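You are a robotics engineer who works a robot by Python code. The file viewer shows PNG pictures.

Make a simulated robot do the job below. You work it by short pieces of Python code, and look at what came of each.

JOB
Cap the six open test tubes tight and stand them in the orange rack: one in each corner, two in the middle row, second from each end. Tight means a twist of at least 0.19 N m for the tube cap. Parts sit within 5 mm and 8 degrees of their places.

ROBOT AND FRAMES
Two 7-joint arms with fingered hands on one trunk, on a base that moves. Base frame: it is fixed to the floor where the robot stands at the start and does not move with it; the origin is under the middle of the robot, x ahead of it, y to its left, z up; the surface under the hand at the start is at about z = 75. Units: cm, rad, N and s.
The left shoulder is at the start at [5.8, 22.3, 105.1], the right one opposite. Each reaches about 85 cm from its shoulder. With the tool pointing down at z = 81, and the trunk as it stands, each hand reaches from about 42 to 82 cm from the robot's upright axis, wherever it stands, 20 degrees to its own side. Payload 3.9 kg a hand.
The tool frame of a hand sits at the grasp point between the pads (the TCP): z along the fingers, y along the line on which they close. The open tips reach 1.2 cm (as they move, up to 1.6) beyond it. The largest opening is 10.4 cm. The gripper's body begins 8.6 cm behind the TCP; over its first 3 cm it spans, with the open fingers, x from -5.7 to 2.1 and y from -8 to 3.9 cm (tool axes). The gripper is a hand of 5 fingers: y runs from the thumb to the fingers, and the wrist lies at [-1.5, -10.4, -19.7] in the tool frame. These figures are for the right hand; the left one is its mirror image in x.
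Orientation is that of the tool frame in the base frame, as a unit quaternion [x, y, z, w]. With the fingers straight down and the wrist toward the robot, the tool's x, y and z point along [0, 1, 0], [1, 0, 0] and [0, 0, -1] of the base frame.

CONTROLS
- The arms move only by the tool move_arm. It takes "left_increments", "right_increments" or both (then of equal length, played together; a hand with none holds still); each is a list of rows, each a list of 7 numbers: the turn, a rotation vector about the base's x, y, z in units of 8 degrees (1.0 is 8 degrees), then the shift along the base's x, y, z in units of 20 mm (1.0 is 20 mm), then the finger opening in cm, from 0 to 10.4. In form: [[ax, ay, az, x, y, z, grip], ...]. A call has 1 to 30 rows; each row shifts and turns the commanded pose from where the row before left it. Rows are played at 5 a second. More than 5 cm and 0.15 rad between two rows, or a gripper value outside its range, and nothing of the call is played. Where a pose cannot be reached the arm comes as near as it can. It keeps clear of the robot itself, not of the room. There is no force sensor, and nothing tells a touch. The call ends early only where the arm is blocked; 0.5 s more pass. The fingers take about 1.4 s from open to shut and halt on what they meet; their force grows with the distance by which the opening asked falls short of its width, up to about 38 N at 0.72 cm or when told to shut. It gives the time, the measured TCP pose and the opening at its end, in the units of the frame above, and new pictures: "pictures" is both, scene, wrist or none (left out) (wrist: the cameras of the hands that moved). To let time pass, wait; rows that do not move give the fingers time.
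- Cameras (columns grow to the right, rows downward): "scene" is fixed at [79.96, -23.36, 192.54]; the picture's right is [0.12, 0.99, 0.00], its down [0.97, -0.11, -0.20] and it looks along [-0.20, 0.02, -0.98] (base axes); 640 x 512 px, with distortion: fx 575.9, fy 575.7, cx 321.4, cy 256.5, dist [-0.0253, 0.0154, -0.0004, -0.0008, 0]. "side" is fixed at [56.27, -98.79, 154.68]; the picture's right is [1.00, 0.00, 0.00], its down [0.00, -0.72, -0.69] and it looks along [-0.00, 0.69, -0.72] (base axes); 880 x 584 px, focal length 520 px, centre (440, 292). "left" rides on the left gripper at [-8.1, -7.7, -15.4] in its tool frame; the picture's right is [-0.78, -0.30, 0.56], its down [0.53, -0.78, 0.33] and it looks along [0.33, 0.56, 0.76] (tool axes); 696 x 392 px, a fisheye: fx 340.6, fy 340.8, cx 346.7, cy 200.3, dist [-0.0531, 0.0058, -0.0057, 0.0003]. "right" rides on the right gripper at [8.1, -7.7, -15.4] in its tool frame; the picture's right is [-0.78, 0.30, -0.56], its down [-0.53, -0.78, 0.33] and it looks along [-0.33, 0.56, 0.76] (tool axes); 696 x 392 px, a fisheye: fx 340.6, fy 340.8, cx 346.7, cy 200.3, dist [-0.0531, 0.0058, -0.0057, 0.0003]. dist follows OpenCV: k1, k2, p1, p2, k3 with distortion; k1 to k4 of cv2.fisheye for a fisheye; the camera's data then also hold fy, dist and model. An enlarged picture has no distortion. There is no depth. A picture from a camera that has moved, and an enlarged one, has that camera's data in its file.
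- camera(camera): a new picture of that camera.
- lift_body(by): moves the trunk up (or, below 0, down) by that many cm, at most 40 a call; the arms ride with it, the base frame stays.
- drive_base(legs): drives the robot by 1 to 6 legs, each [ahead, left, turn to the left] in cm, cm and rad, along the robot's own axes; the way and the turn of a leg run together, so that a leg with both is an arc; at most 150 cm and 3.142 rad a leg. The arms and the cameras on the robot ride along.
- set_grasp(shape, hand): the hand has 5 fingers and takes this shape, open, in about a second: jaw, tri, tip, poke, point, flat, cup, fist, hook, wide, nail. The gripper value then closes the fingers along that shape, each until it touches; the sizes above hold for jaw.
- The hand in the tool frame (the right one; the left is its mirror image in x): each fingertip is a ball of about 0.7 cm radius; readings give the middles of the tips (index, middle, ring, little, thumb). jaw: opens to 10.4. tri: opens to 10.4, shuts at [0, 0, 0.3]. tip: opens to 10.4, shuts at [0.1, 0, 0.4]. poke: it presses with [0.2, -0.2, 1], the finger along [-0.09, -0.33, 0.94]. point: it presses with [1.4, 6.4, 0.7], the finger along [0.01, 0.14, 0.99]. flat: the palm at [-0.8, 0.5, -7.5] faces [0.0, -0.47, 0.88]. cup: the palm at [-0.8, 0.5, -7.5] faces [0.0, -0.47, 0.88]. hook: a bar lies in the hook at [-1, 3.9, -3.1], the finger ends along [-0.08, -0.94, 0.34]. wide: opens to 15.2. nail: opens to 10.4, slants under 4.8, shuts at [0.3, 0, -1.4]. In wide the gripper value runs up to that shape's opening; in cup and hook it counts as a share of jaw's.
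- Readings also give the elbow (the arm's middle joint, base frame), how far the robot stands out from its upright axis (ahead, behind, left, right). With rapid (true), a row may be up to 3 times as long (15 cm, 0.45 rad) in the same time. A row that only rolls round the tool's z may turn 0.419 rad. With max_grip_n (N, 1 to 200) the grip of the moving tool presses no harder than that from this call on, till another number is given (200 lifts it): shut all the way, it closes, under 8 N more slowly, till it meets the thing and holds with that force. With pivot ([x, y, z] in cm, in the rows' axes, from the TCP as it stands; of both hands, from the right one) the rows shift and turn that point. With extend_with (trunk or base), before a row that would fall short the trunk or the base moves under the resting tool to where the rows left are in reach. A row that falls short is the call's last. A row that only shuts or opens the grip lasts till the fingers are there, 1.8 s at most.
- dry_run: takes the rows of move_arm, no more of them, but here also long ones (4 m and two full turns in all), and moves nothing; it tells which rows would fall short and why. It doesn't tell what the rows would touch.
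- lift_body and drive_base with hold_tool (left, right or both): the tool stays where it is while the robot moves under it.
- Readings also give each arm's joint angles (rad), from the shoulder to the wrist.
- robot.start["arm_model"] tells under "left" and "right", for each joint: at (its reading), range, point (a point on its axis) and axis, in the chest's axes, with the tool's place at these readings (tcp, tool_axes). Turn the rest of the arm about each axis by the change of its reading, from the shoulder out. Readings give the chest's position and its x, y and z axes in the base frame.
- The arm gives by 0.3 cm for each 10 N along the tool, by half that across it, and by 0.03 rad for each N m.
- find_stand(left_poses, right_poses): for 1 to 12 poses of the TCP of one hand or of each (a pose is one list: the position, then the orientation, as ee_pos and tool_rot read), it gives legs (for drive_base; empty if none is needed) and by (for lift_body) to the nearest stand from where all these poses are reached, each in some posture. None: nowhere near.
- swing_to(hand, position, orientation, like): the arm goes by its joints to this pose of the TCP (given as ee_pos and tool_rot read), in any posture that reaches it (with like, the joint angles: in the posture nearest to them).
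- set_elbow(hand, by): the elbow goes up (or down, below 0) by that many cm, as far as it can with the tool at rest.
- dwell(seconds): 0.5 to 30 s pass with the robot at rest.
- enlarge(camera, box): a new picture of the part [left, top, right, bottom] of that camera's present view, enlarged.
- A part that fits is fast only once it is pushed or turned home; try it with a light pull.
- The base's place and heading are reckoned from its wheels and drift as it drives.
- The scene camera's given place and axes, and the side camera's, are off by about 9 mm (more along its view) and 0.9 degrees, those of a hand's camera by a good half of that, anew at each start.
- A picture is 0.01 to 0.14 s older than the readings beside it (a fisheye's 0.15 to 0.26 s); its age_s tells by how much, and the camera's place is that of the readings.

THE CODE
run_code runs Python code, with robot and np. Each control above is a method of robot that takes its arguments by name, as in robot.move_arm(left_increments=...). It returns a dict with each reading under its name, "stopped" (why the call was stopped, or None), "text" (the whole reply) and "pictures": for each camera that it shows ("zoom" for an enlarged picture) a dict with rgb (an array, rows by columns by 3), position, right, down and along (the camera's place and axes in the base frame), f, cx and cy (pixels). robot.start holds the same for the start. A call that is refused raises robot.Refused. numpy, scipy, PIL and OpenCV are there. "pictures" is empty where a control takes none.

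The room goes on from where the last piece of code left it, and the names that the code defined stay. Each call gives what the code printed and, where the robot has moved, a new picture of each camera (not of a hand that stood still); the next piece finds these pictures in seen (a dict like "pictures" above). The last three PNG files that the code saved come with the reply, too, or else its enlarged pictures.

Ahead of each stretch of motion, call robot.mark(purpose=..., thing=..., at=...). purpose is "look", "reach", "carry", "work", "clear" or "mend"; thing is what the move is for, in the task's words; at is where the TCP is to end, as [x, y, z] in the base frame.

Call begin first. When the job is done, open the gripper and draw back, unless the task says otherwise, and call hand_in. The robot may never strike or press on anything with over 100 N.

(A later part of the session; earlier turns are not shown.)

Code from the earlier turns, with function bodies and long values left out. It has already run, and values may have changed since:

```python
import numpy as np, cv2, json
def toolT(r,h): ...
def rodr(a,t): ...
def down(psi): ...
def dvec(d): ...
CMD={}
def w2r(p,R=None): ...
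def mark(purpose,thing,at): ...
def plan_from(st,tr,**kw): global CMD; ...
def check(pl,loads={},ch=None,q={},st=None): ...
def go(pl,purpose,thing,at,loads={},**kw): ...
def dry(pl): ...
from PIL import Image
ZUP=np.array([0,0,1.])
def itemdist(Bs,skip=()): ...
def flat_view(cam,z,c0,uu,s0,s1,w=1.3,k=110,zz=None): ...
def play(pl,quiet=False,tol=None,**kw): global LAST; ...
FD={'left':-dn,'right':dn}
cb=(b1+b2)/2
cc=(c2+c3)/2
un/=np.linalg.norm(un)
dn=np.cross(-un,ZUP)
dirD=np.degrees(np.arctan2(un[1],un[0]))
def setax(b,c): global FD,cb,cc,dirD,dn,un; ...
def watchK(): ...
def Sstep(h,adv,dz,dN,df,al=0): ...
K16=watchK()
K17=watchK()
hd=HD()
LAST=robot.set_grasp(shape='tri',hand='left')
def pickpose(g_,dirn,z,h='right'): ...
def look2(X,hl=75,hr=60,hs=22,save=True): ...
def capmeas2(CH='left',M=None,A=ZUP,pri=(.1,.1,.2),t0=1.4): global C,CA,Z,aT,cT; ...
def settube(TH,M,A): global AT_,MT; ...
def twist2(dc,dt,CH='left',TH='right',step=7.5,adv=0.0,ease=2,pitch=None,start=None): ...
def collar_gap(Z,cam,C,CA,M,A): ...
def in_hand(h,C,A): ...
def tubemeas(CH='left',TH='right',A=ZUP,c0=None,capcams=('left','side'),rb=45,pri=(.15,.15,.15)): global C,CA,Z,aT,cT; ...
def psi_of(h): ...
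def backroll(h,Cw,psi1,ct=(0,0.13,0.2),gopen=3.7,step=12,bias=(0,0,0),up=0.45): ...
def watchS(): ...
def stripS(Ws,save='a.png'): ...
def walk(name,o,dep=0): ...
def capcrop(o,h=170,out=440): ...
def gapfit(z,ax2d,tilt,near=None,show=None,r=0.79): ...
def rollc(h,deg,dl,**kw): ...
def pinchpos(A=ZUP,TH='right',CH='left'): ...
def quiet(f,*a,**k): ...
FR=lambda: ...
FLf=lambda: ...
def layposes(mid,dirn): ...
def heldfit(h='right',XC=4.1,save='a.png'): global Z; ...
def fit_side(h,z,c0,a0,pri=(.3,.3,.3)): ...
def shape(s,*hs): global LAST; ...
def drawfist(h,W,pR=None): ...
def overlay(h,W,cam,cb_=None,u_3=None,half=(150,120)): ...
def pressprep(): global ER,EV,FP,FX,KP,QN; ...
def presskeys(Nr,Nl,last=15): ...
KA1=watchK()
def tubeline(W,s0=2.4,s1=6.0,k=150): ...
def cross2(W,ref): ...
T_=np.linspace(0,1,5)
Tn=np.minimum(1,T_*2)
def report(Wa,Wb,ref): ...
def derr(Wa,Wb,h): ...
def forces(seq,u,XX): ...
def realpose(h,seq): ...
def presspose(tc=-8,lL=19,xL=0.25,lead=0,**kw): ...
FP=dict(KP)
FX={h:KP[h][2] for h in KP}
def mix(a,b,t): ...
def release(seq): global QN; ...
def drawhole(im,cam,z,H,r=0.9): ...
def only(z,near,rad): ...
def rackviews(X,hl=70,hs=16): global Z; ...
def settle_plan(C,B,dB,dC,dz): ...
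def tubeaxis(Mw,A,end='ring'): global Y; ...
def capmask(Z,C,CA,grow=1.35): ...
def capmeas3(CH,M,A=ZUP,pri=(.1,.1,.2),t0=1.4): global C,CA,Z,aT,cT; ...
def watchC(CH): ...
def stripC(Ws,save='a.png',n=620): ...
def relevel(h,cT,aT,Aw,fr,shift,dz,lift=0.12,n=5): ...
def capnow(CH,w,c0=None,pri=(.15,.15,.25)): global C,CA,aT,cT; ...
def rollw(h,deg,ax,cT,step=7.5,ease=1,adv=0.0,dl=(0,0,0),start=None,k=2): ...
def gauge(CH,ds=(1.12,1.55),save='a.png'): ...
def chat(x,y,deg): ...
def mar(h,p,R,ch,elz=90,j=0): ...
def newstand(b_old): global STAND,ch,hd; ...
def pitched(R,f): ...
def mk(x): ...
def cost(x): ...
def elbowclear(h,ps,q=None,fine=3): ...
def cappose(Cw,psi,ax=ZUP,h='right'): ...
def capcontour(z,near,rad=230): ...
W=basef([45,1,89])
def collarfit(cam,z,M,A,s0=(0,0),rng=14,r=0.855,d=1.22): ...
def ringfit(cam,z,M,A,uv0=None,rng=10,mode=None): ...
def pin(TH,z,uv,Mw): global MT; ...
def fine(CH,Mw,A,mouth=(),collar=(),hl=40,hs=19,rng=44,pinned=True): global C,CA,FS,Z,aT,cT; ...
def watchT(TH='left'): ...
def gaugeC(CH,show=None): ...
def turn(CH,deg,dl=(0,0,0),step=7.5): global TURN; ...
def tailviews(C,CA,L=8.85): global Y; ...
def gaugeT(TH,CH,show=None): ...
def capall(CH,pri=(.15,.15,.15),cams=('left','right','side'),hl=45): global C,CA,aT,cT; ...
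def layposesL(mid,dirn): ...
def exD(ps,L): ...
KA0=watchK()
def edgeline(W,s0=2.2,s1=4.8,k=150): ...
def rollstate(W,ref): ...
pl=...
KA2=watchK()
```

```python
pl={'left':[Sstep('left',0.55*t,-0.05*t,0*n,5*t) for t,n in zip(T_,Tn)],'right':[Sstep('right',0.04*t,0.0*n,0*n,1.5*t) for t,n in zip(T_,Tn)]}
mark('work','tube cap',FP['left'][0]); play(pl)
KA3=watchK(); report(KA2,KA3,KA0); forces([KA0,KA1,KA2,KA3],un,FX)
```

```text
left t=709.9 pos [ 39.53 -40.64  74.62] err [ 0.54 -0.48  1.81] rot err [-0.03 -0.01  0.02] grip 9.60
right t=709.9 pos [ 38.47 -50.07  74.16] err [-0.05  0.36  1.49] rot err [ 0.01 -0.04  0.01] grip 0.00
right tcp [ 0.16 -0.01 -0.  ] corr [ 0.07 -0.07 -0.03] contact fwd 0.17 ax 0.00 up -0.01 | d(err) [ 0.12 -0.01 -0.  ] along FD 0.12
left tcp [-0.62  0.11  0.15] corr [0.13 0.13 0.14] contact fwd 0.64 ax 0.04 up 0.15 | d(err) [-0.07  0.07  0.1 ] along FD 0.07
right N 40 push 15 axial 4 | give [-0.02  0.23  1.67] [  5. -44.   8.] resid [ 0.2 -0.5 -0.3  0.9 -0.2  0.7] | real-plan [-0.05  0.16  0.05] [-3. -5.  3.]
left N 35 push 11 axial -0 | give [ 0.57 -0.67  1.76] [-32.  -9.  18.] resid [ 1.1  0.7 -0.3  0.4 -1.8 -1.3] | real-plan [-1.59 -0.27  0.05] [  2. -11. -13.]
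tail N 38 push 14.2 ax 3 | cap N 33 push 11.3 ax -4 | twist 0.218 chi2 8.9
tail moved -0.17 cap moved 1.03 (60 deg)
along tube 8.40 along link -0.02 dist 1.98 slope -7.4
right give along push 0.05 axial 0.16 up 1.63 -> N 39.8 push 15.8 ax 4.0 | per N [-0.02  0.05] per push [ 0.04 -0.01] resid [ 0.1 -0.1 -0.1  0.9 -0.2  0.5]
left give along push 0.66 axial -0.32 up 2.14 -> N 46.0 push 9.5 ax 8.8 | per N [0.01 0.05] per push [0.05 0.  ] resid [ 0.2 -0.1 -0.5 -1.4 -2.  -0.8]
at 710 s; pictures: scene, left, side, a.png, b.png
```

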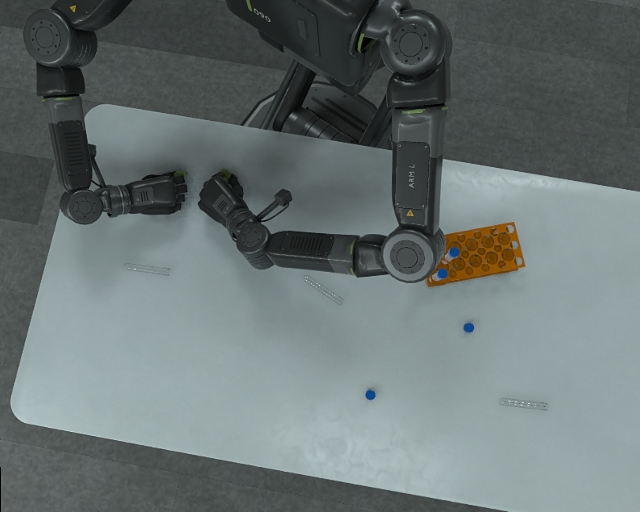

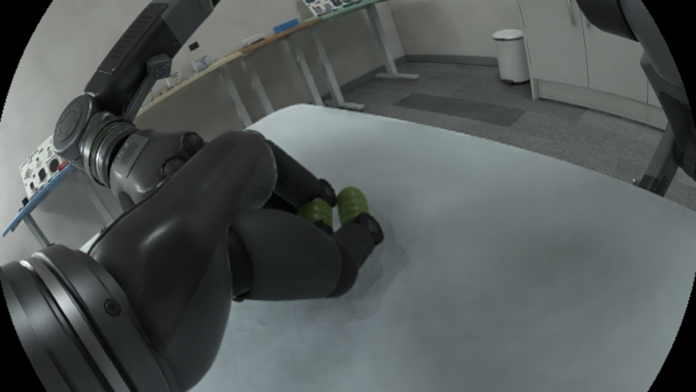

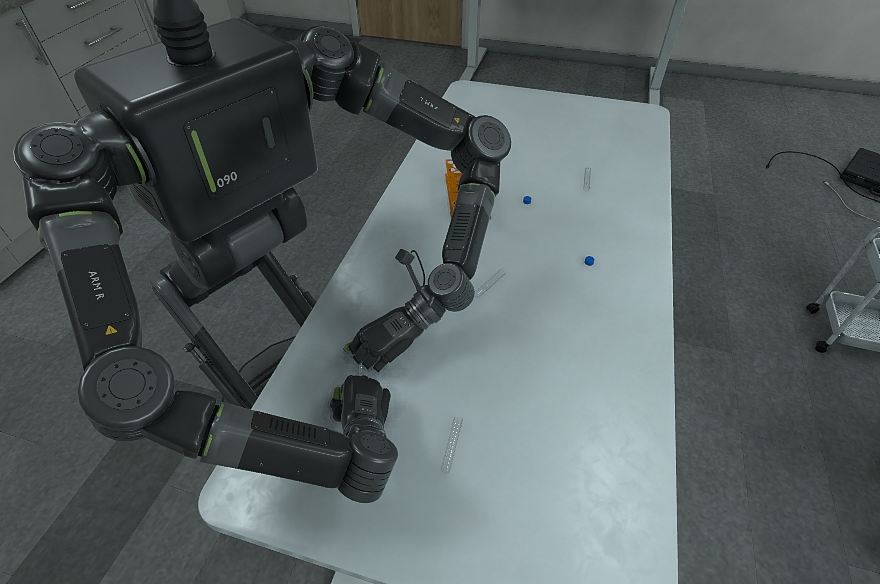

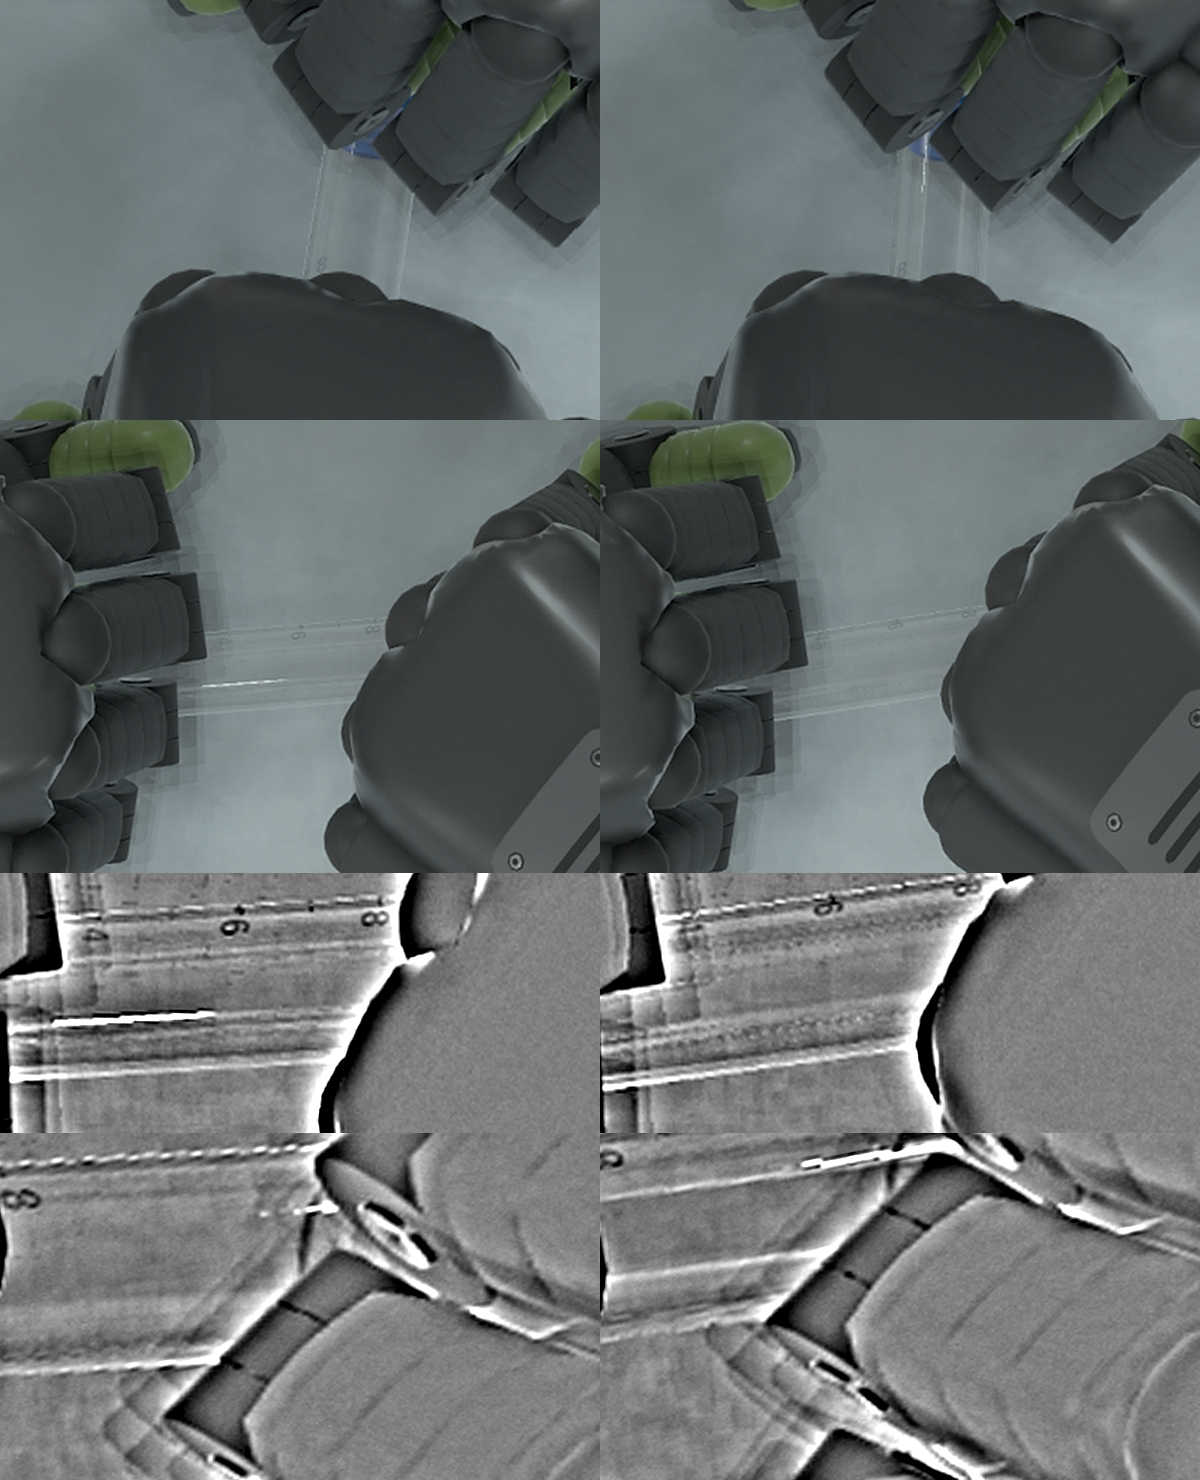

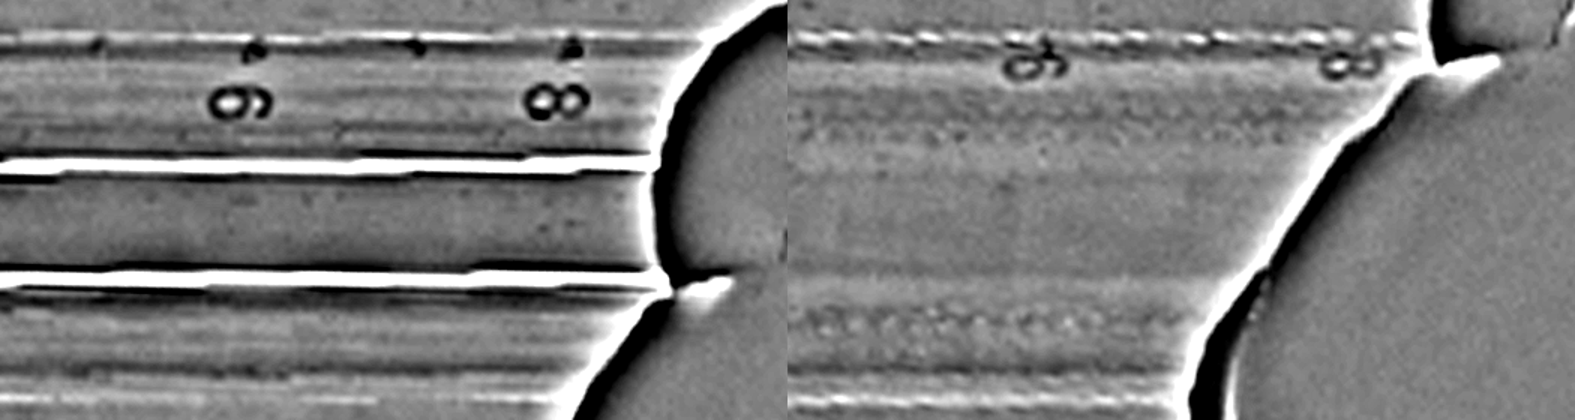

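```python
def Sroll(h,adv,dz,dN,df,tilt,Xc):
    p,R,_=Sstep(h,adv,dz,dN,df); pr,Rr=toolT(LAST,h); Xcmd=CMD[h][0]+CMD[h][1]@Rr.T@(Xc-pr)+(p-CMD[h][0]); Q=rodr(np.cross(ZUP,FD[h]),np.radians(tilt)); return (Xcmd+Q@(p-Xcmd),Q@R,0.0)
Xtop=w2r(cb+un*8.4+dn*0.9+ZUP*1.15)
pl={'left':[Sroll('left',0.42*t,0.0,0,4*t,3.5*t,Xtop) for t in T_],'right':[Sstep('right',0.02*t,0.08*n,1.7*n,1*t) for t,n in zip(T_,Tn)]}
print((pl['left'][-1][0]-CMD['left'][0]).round(2))
mark('work','tube cap',FP['left'][0]); play(pl)
KA4=watchK(); report(KA3,KA4,KA0); forces([KA0,KA1,KA2,KA3,KA4],un,FX)
```

```text
[-0.28  0.02 -0.1 ]
left t=711.3 pos [ 39.28 -40.58  74.36] err [ 0.57 -0.45  1.65] rot err [-0.03 -0.01  0.01] grip 9.60
right t=711.3 pos [ 38.4  -50.21  74.04] err [-0.14  0.22  1.45] rot err [ 0.01 -0.05  0.01] grip 0.00
right tcp [-0.01 -0.06 -0.01] corr [0.06 0.08 0.11] contact fwd -0.01 ax -0.07 up -0.00 | d(err) [-0.03 -0.06  0.07] along FD -0.02
left tcp [-0.31 -0.04 -0.02] corr [-0.06 -0.1   0.24] contact fwd 0.49 ax -0.08 up 0.16 | d(err) [-0.03 -0.06  0.08] along FD 0.03
right N 41 push 18 axial 1 | give [-0.11  0.09  1.63] [  9. -50.   7.] resid [ 0.1 -0.4  0.2  0.4  0.5  0.5] | real-plan [-0.12  0.02 -0.07] [ 0. -9.  1.]
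left N 32 push 11 axial -0 | give [ 0.59 -0.63  1.6 ] [-33. -12.  15.] resid [ 0.7  0.6  0.   0.8 -1.4 -0.5] | real-plan [-1.84 -0.21 -0.21] [ -1. -75. -20.]
tail N 39 push 15.9 ax -0 | cap N 30 push 12.4 ax -3 | twist 0.240 chi2 5.2
tail moved -0.17 cap moved 1.24 (72 deg)
along tube 8.59 along link -0.20 dist 1.81 slope -4.0
right give along push 0.07 axial 0.10 up 1.70 -> N 41.7 push 17.1 ax 2.5 | per N [-0.02  0.05] per push [ 0.04 -0.01] resid [ 0.1 -0.1 -0.   0.6  0.2  0.6]
left give along push 0.63 axial -0.38 up 2.22 -> N 47.8 push 8.6 ax 7.9 | per N [0.01 0.05] per push [0.05 0.  ] resid [ 0.2 -0.2 -0.7 -1.8 -2.7 -0.3]
at 711 s; pictures: scene, left, side, a.png, b.png
```

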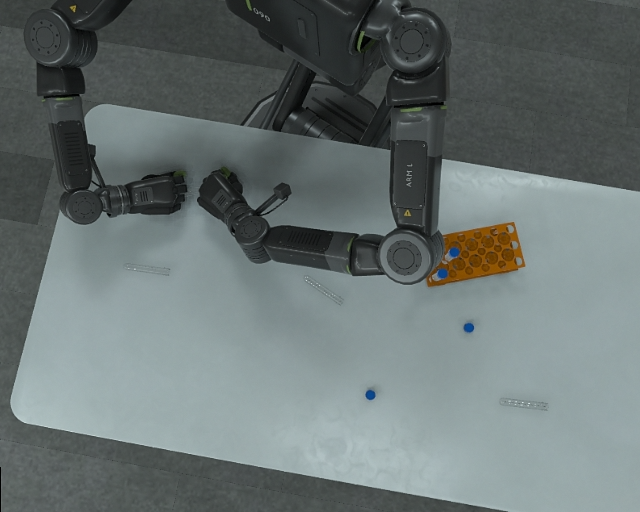

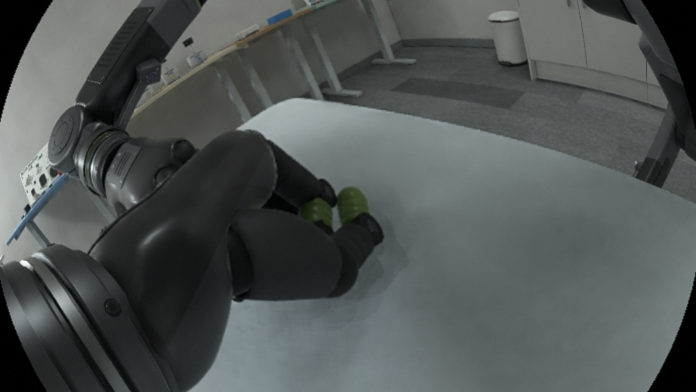

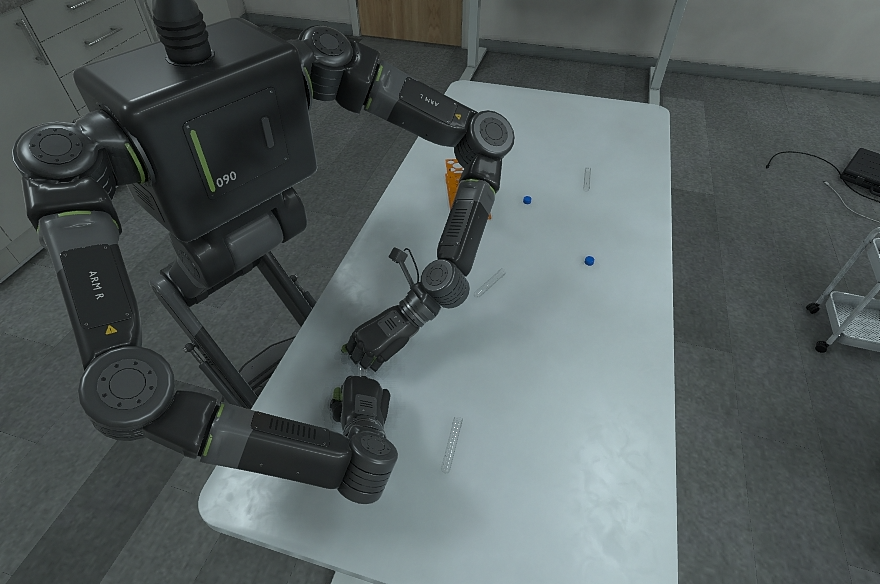

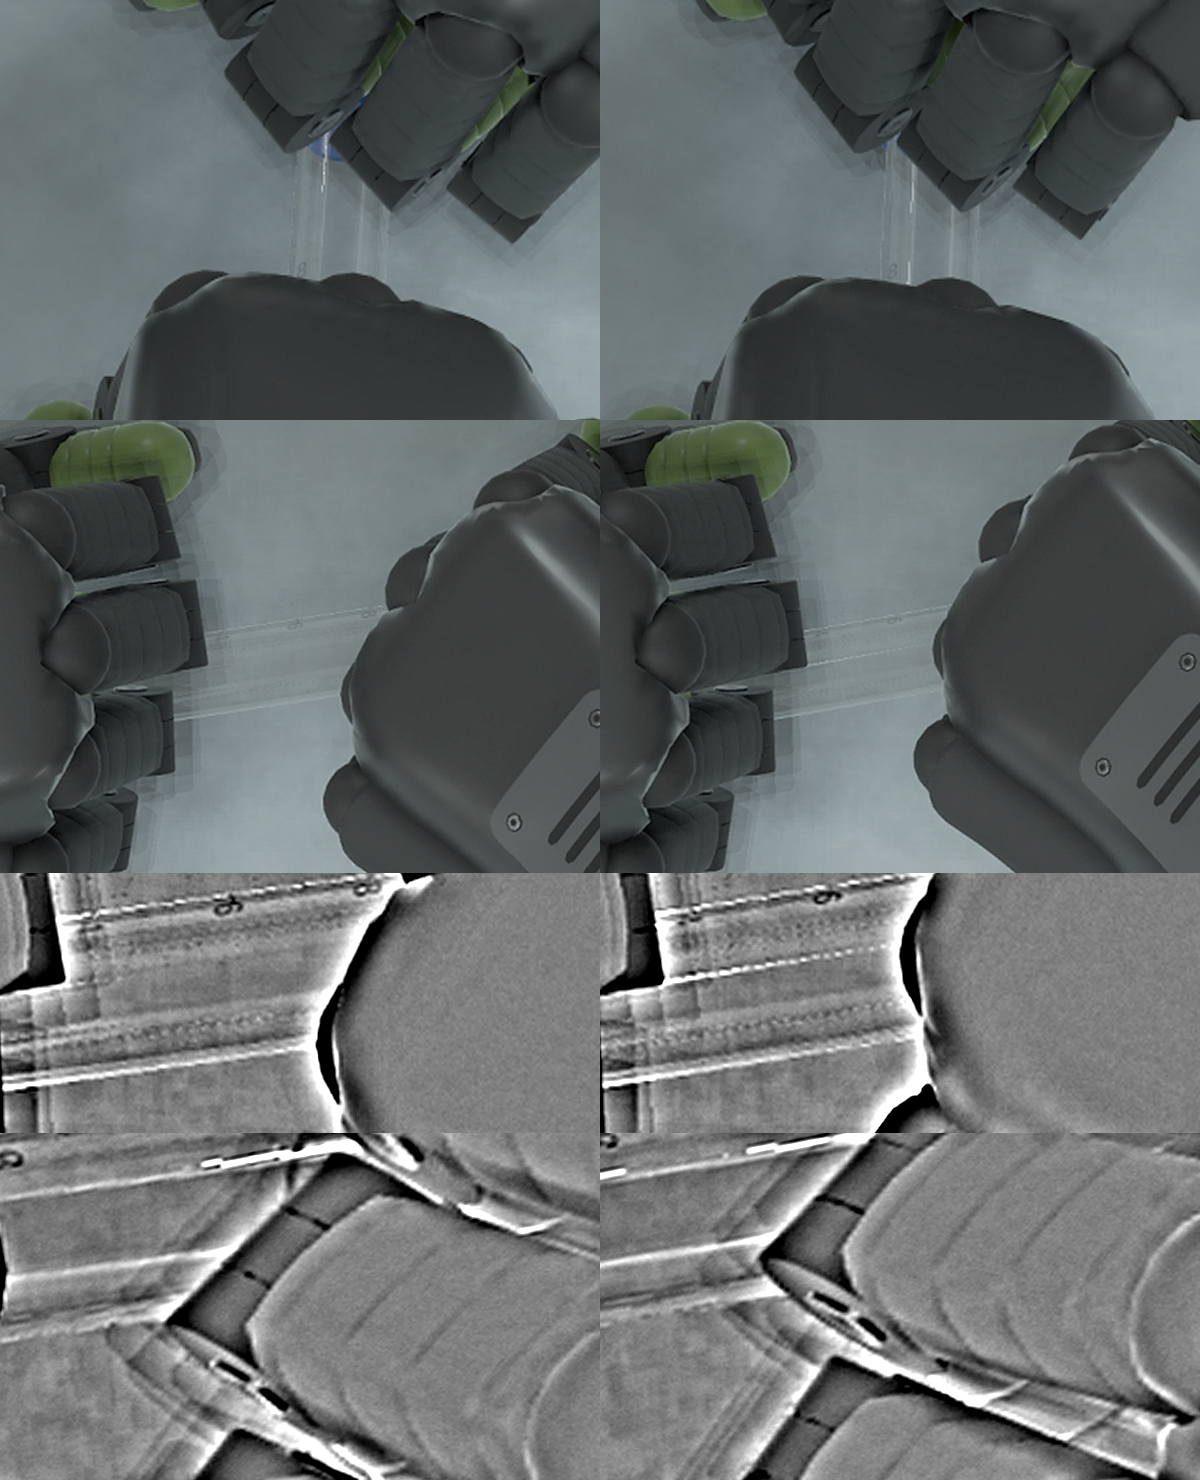

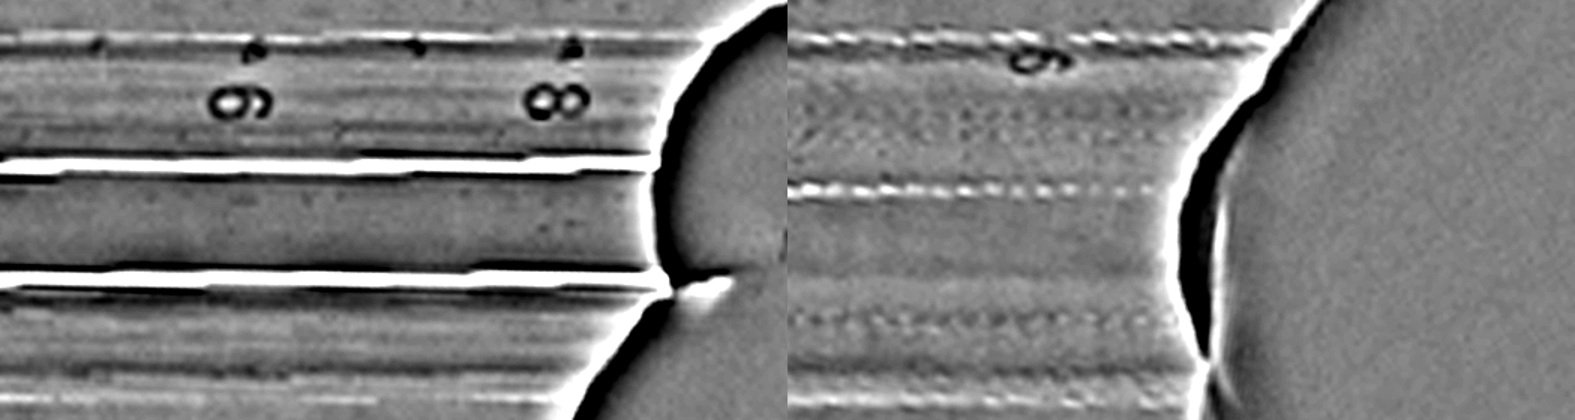

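```python
Xtop=w2r(cb+un*8.55+dn*1.15+ZUP*1.15)
pl={'left':[Sroll('left',0.5*t,0.1*n,2*n,3*t,1.5*t,Xtop) for t,n in zip(T_,Tn)],'right':[Sstep('right',0.02*t,0.0*n,0*n,1*t) for t,n in zip(T_,Tn)]}
print((pl['left'][-1][0]-CMD['left'][0]).round(2))
mark('work','tube cap',FP['left'][0]); play(pl)
KA5=watchK(); report(KA4,KA5,KA0); forces([KA0,KA1,KA2,KA3,KA4,KA5],un,FX)
```

```text
[-0.43  0.04 -0.14]
left t=712.6 pos [ 38.84 -40.53  74.45] err [ 0.56 -0.43  1.89] rot err [-0.04 -0.    0.02] grip 9.60
right t=712.6 pos [ 38.37 -50.16  74.05] err [-0.19  0.28  1.46] rot err [ 0.02 -0.05  0.01] grip 0.00
right tcp [-0.03  0.04  0.01] corr [ 0.   -0.01  0.  ] contact fwd -0.03 ax 0.05 up 0.01 | d(err) [-0.05  0.05  0.01] along FD -0.05
left tcp [-0.36 -0.06 -0.04] corr [ 0.08 -0.11 -0.13] contact fwd 0.42 ax -0.08 up 0.04 | d(err) [ 0.07 -0.1   0.11] along FD -0.08
right N 42 push 20 axial 3 | give [-0.16  0.14  1.64] [ 13. -49.  13.] resid [-0.   0.   0.1 -0.4  0.  -0. ] | real-plan [-0.15  0.07 -0.06] [ 4. -8.  7.]
left N 35 push 12 axial 2 | give [ 0.59 -0.62  1.83] [-38.  -8.  18.] resid [ 1.1  0.8 -0.8  1.  -3.4 -0.6] | real-plan [-2.28 -0.16 -0.12] [ -6. -98. -19.]
tail N 39 push 17.3 ax 2 | cap N 33 push 13.5 ax -1 | twist 0.261 chi2 18.3
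tail moved -0.14 cap moved 1.49 (87 deg)
along tube 8.88 along link -0.50 dist 1.93 slope -2.9
right give along push 0.12 axial 0.14 up 1.71 -> N 42.5 push 18.9 ax 3.8 | per N [-0.02  0.05] per push [ 0.04 -0.01] resid [ 0.  -0.  -0.   0.  -0.2  0. ]
left give along push 0.71 axial -0.47 up 2.33 -> N 49.5 push 9.9 ax 6.6 | per N [0.01 0.05] per push [0.05 0.  ] resid [ 0.3 -0.1 -1.  -1.3 -4.5 -0.5]
at 713 s; pictures: scene, left, side, a.png, b.png
```

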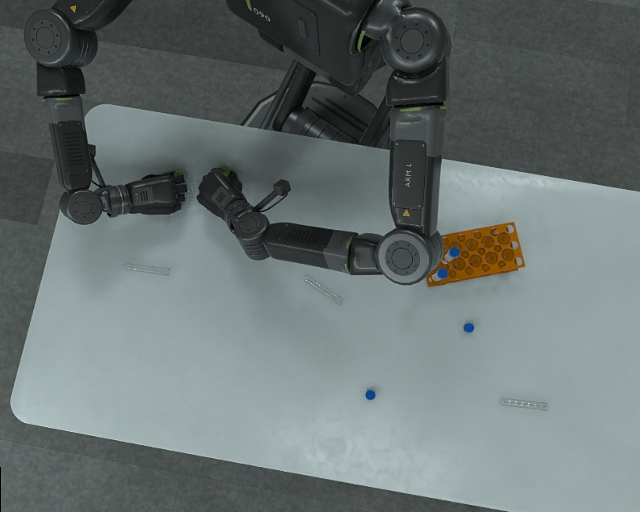

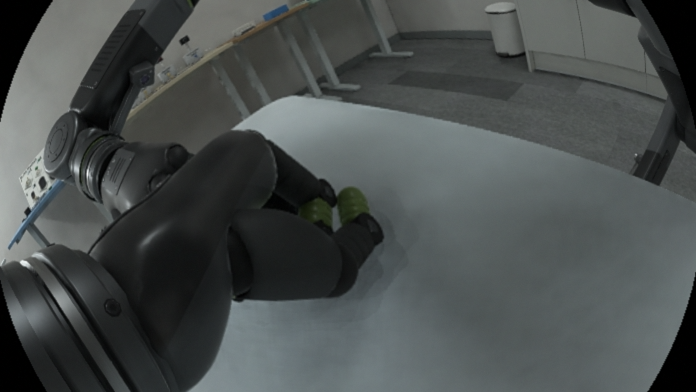

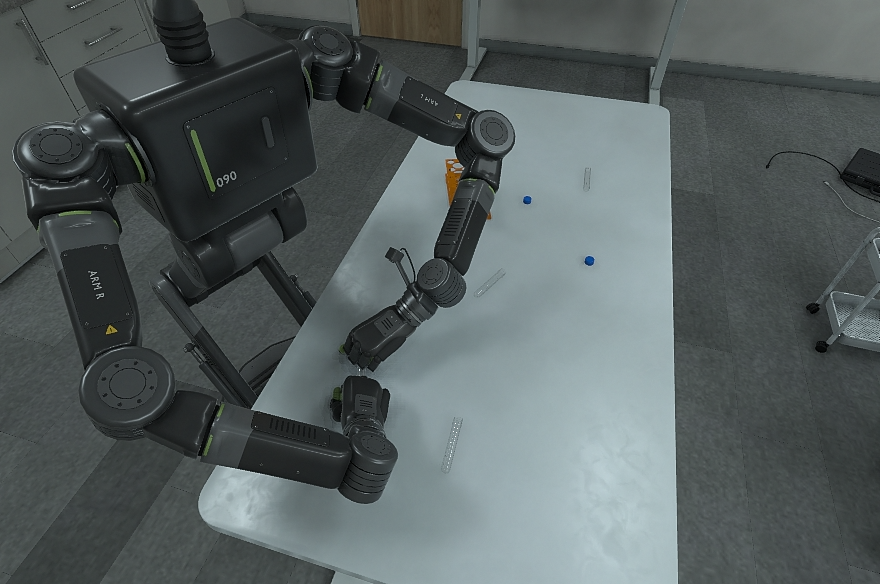

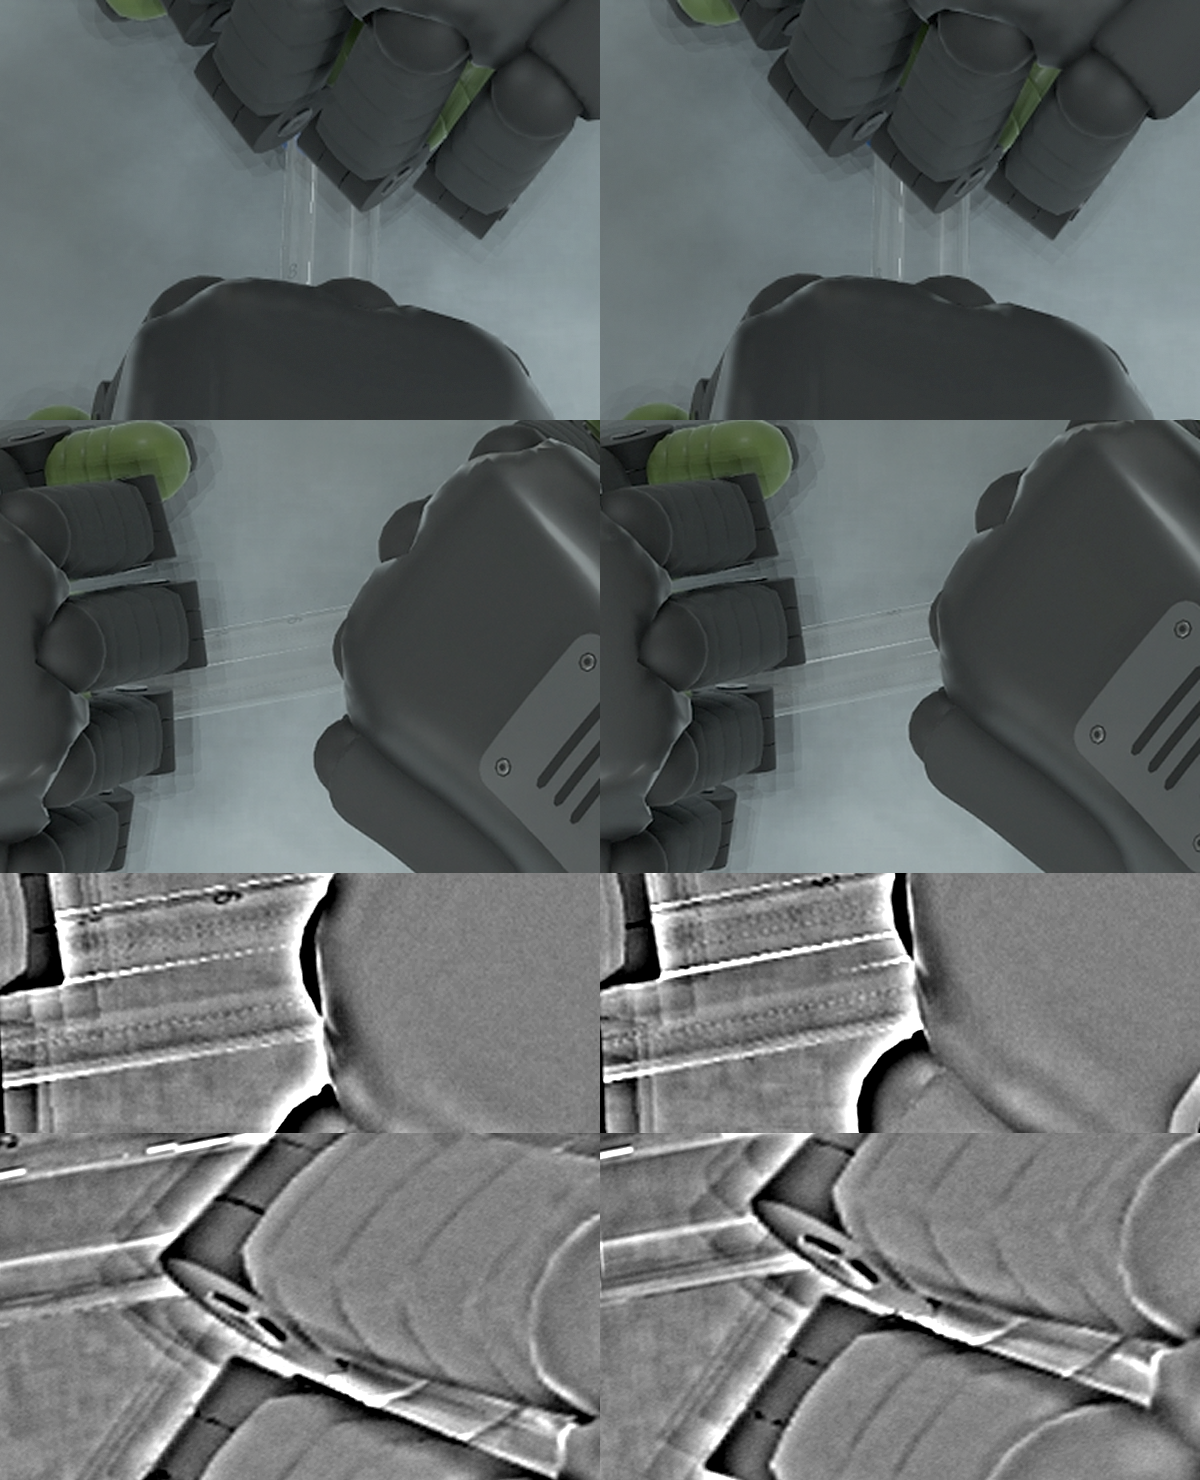

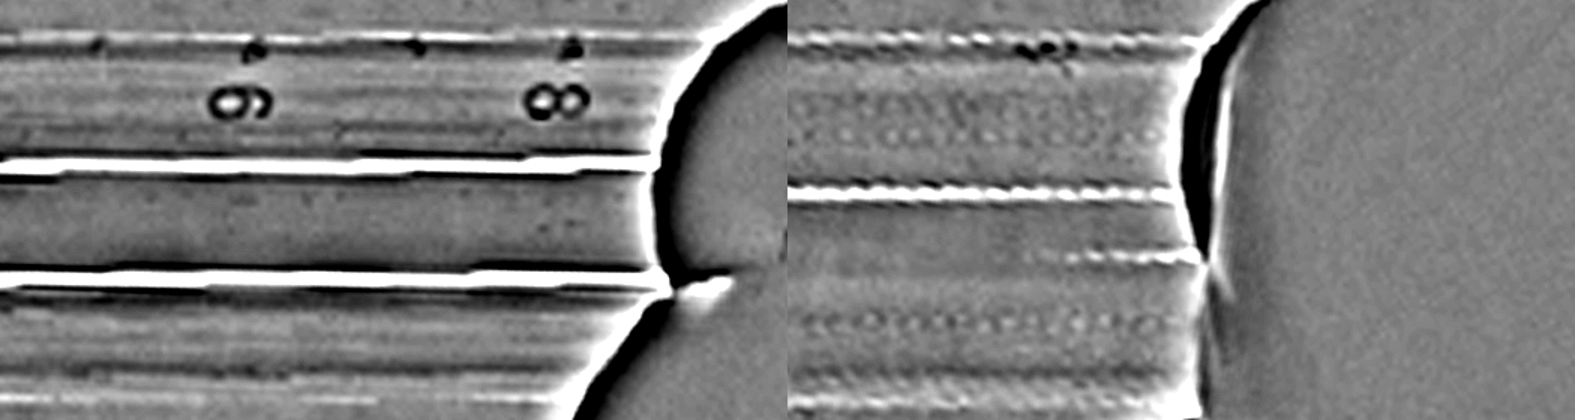

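```python
tm,cm=rollstate(KA5,KA0); p1=release(None); setax(cb+dn*(tm-0.06),cc+dn*(cm+0.03))
gp=cb+un*4.8; RR=down(dirD-90); hov=np.r_[w2r(gp)[:2],81.5]; RL=down(hd-95); wait=W+dvec(hd+90)*9+ZUP*9
st={h:p1[h][-1][:2] for h in p1}
p2=plan_from(st,{'right':[(st['right'][0]+ZUP*1.0,st['right'][1],0.0,1),(hov,RR,0.0)],'left':[(wait,RL,0.0)]},sm=2,stretch=False)
pl={h:p1[h]+p2[h][1:] for h in p1}; Bs=check(pl); itemdist(Bs); d_=dry(pl)
print(pickpose(gp,dirD,76.25)[1]@RR.T)
```

```text
tail moved -0.14 cap moved 1.49 (87 deg)
tail [ 41.72 -50.55] cap [ 40.74 -41.65] len 8.95 dir 96.3
left: arm-table 6.6 hand-table -0.7 rack 8.9(row 0) joint margin 0.60(j5) maxdq 0.11 ikerr 0.000 end q [ 1.82  0.73 -1.71  1.67  2.18 -1.08 -0.86] elbow [ 67.  -6. 118.]
right: arm-table 5.7 hand-table -0.6 rack 44.6(row 21) joint margin 0.27(j4) maxdq 0.46 ikerr 0.000 end q [ 1.41  0.73 -1.82  2.24  0.67 -0.93  0.95] elbow [ 10. -69. 108.]
left-right clearance [ 3.4  3.5  3.3  3.3  3.3  3.3  3.3  3.2  3.3  3.9  4.8  6.5  8.7 11.3 13.9 15.4 15.3 14.7 14.1 13.5 13.1 13. ]
left to loose parts 9.3 (row 0)
right to loose parts 8.4 (row 0)
rows 21 | every row is in reach
[[ 1.   -0.   -0.02]
 [-0.    1.   -0.  ]
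 [ 0.02  0.    1.  ]]
at 713 s; pictures: scene, side, b.png
```

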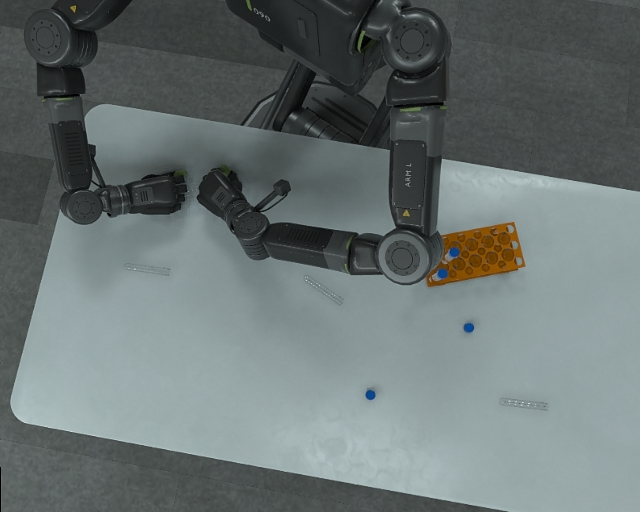

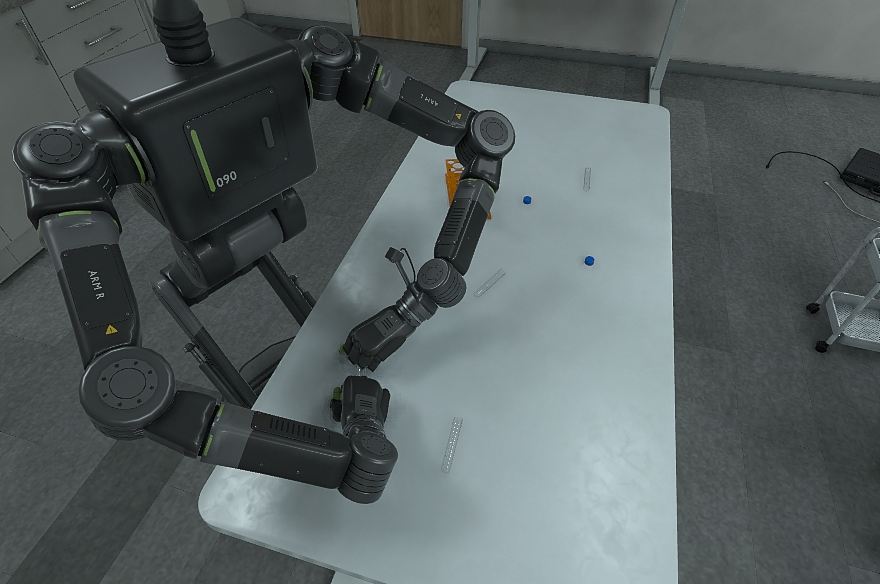

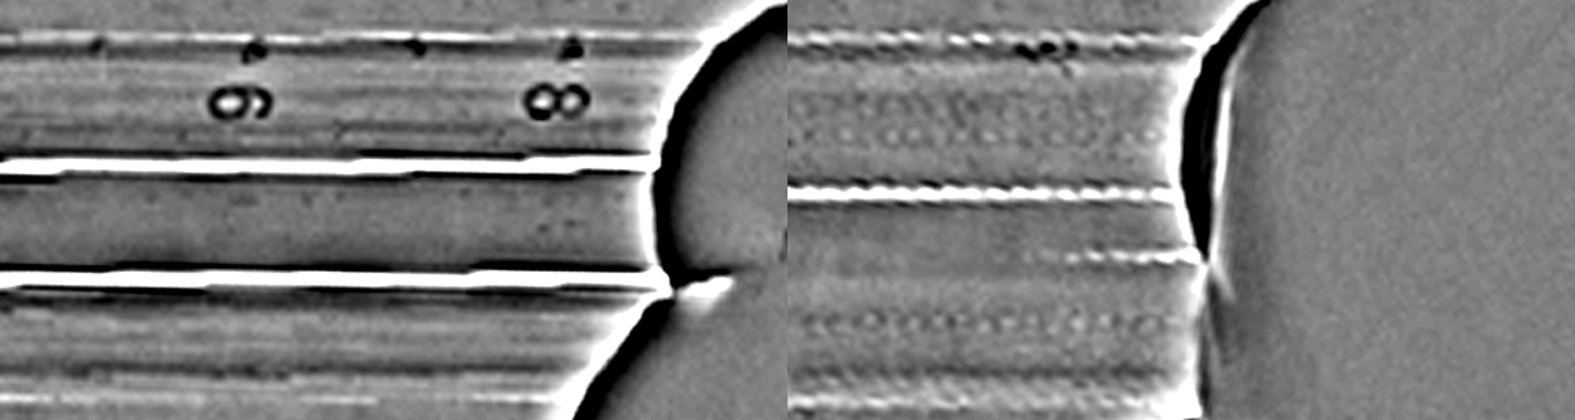

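```python
go(pl,'clear','test tube',hov)
mark('reach','test tube',hov); shape('tri','right','left')
Z=look2((cb+cc)/2,hl=50,hr=75,hs=20); print(LAST['right_joint angles'],LAST['left_joint angles'])
```

```text
rows 21 | every row is in reach
left t=717.4 pos [ 57.69 -41.65  97.88] err [ 0.08  0.26 -0.12] rot err [-0.  0.  0.] grip 9.60
right t=717.4 pos [ 40.82 -45.54  81.43] err [-0.15  0.22 -0.07] rot err [ 0.  0. -0.] grip 0.00
[1.428, 0.728, -1.836, 2.271, 0.642, -0.949, 0.993] [1.817, 0.754, -1.7, 1.702, 2.171, -1.08, -0.846]
at 720 s; pictures: scene, right, left, side, a.png, b.png
```

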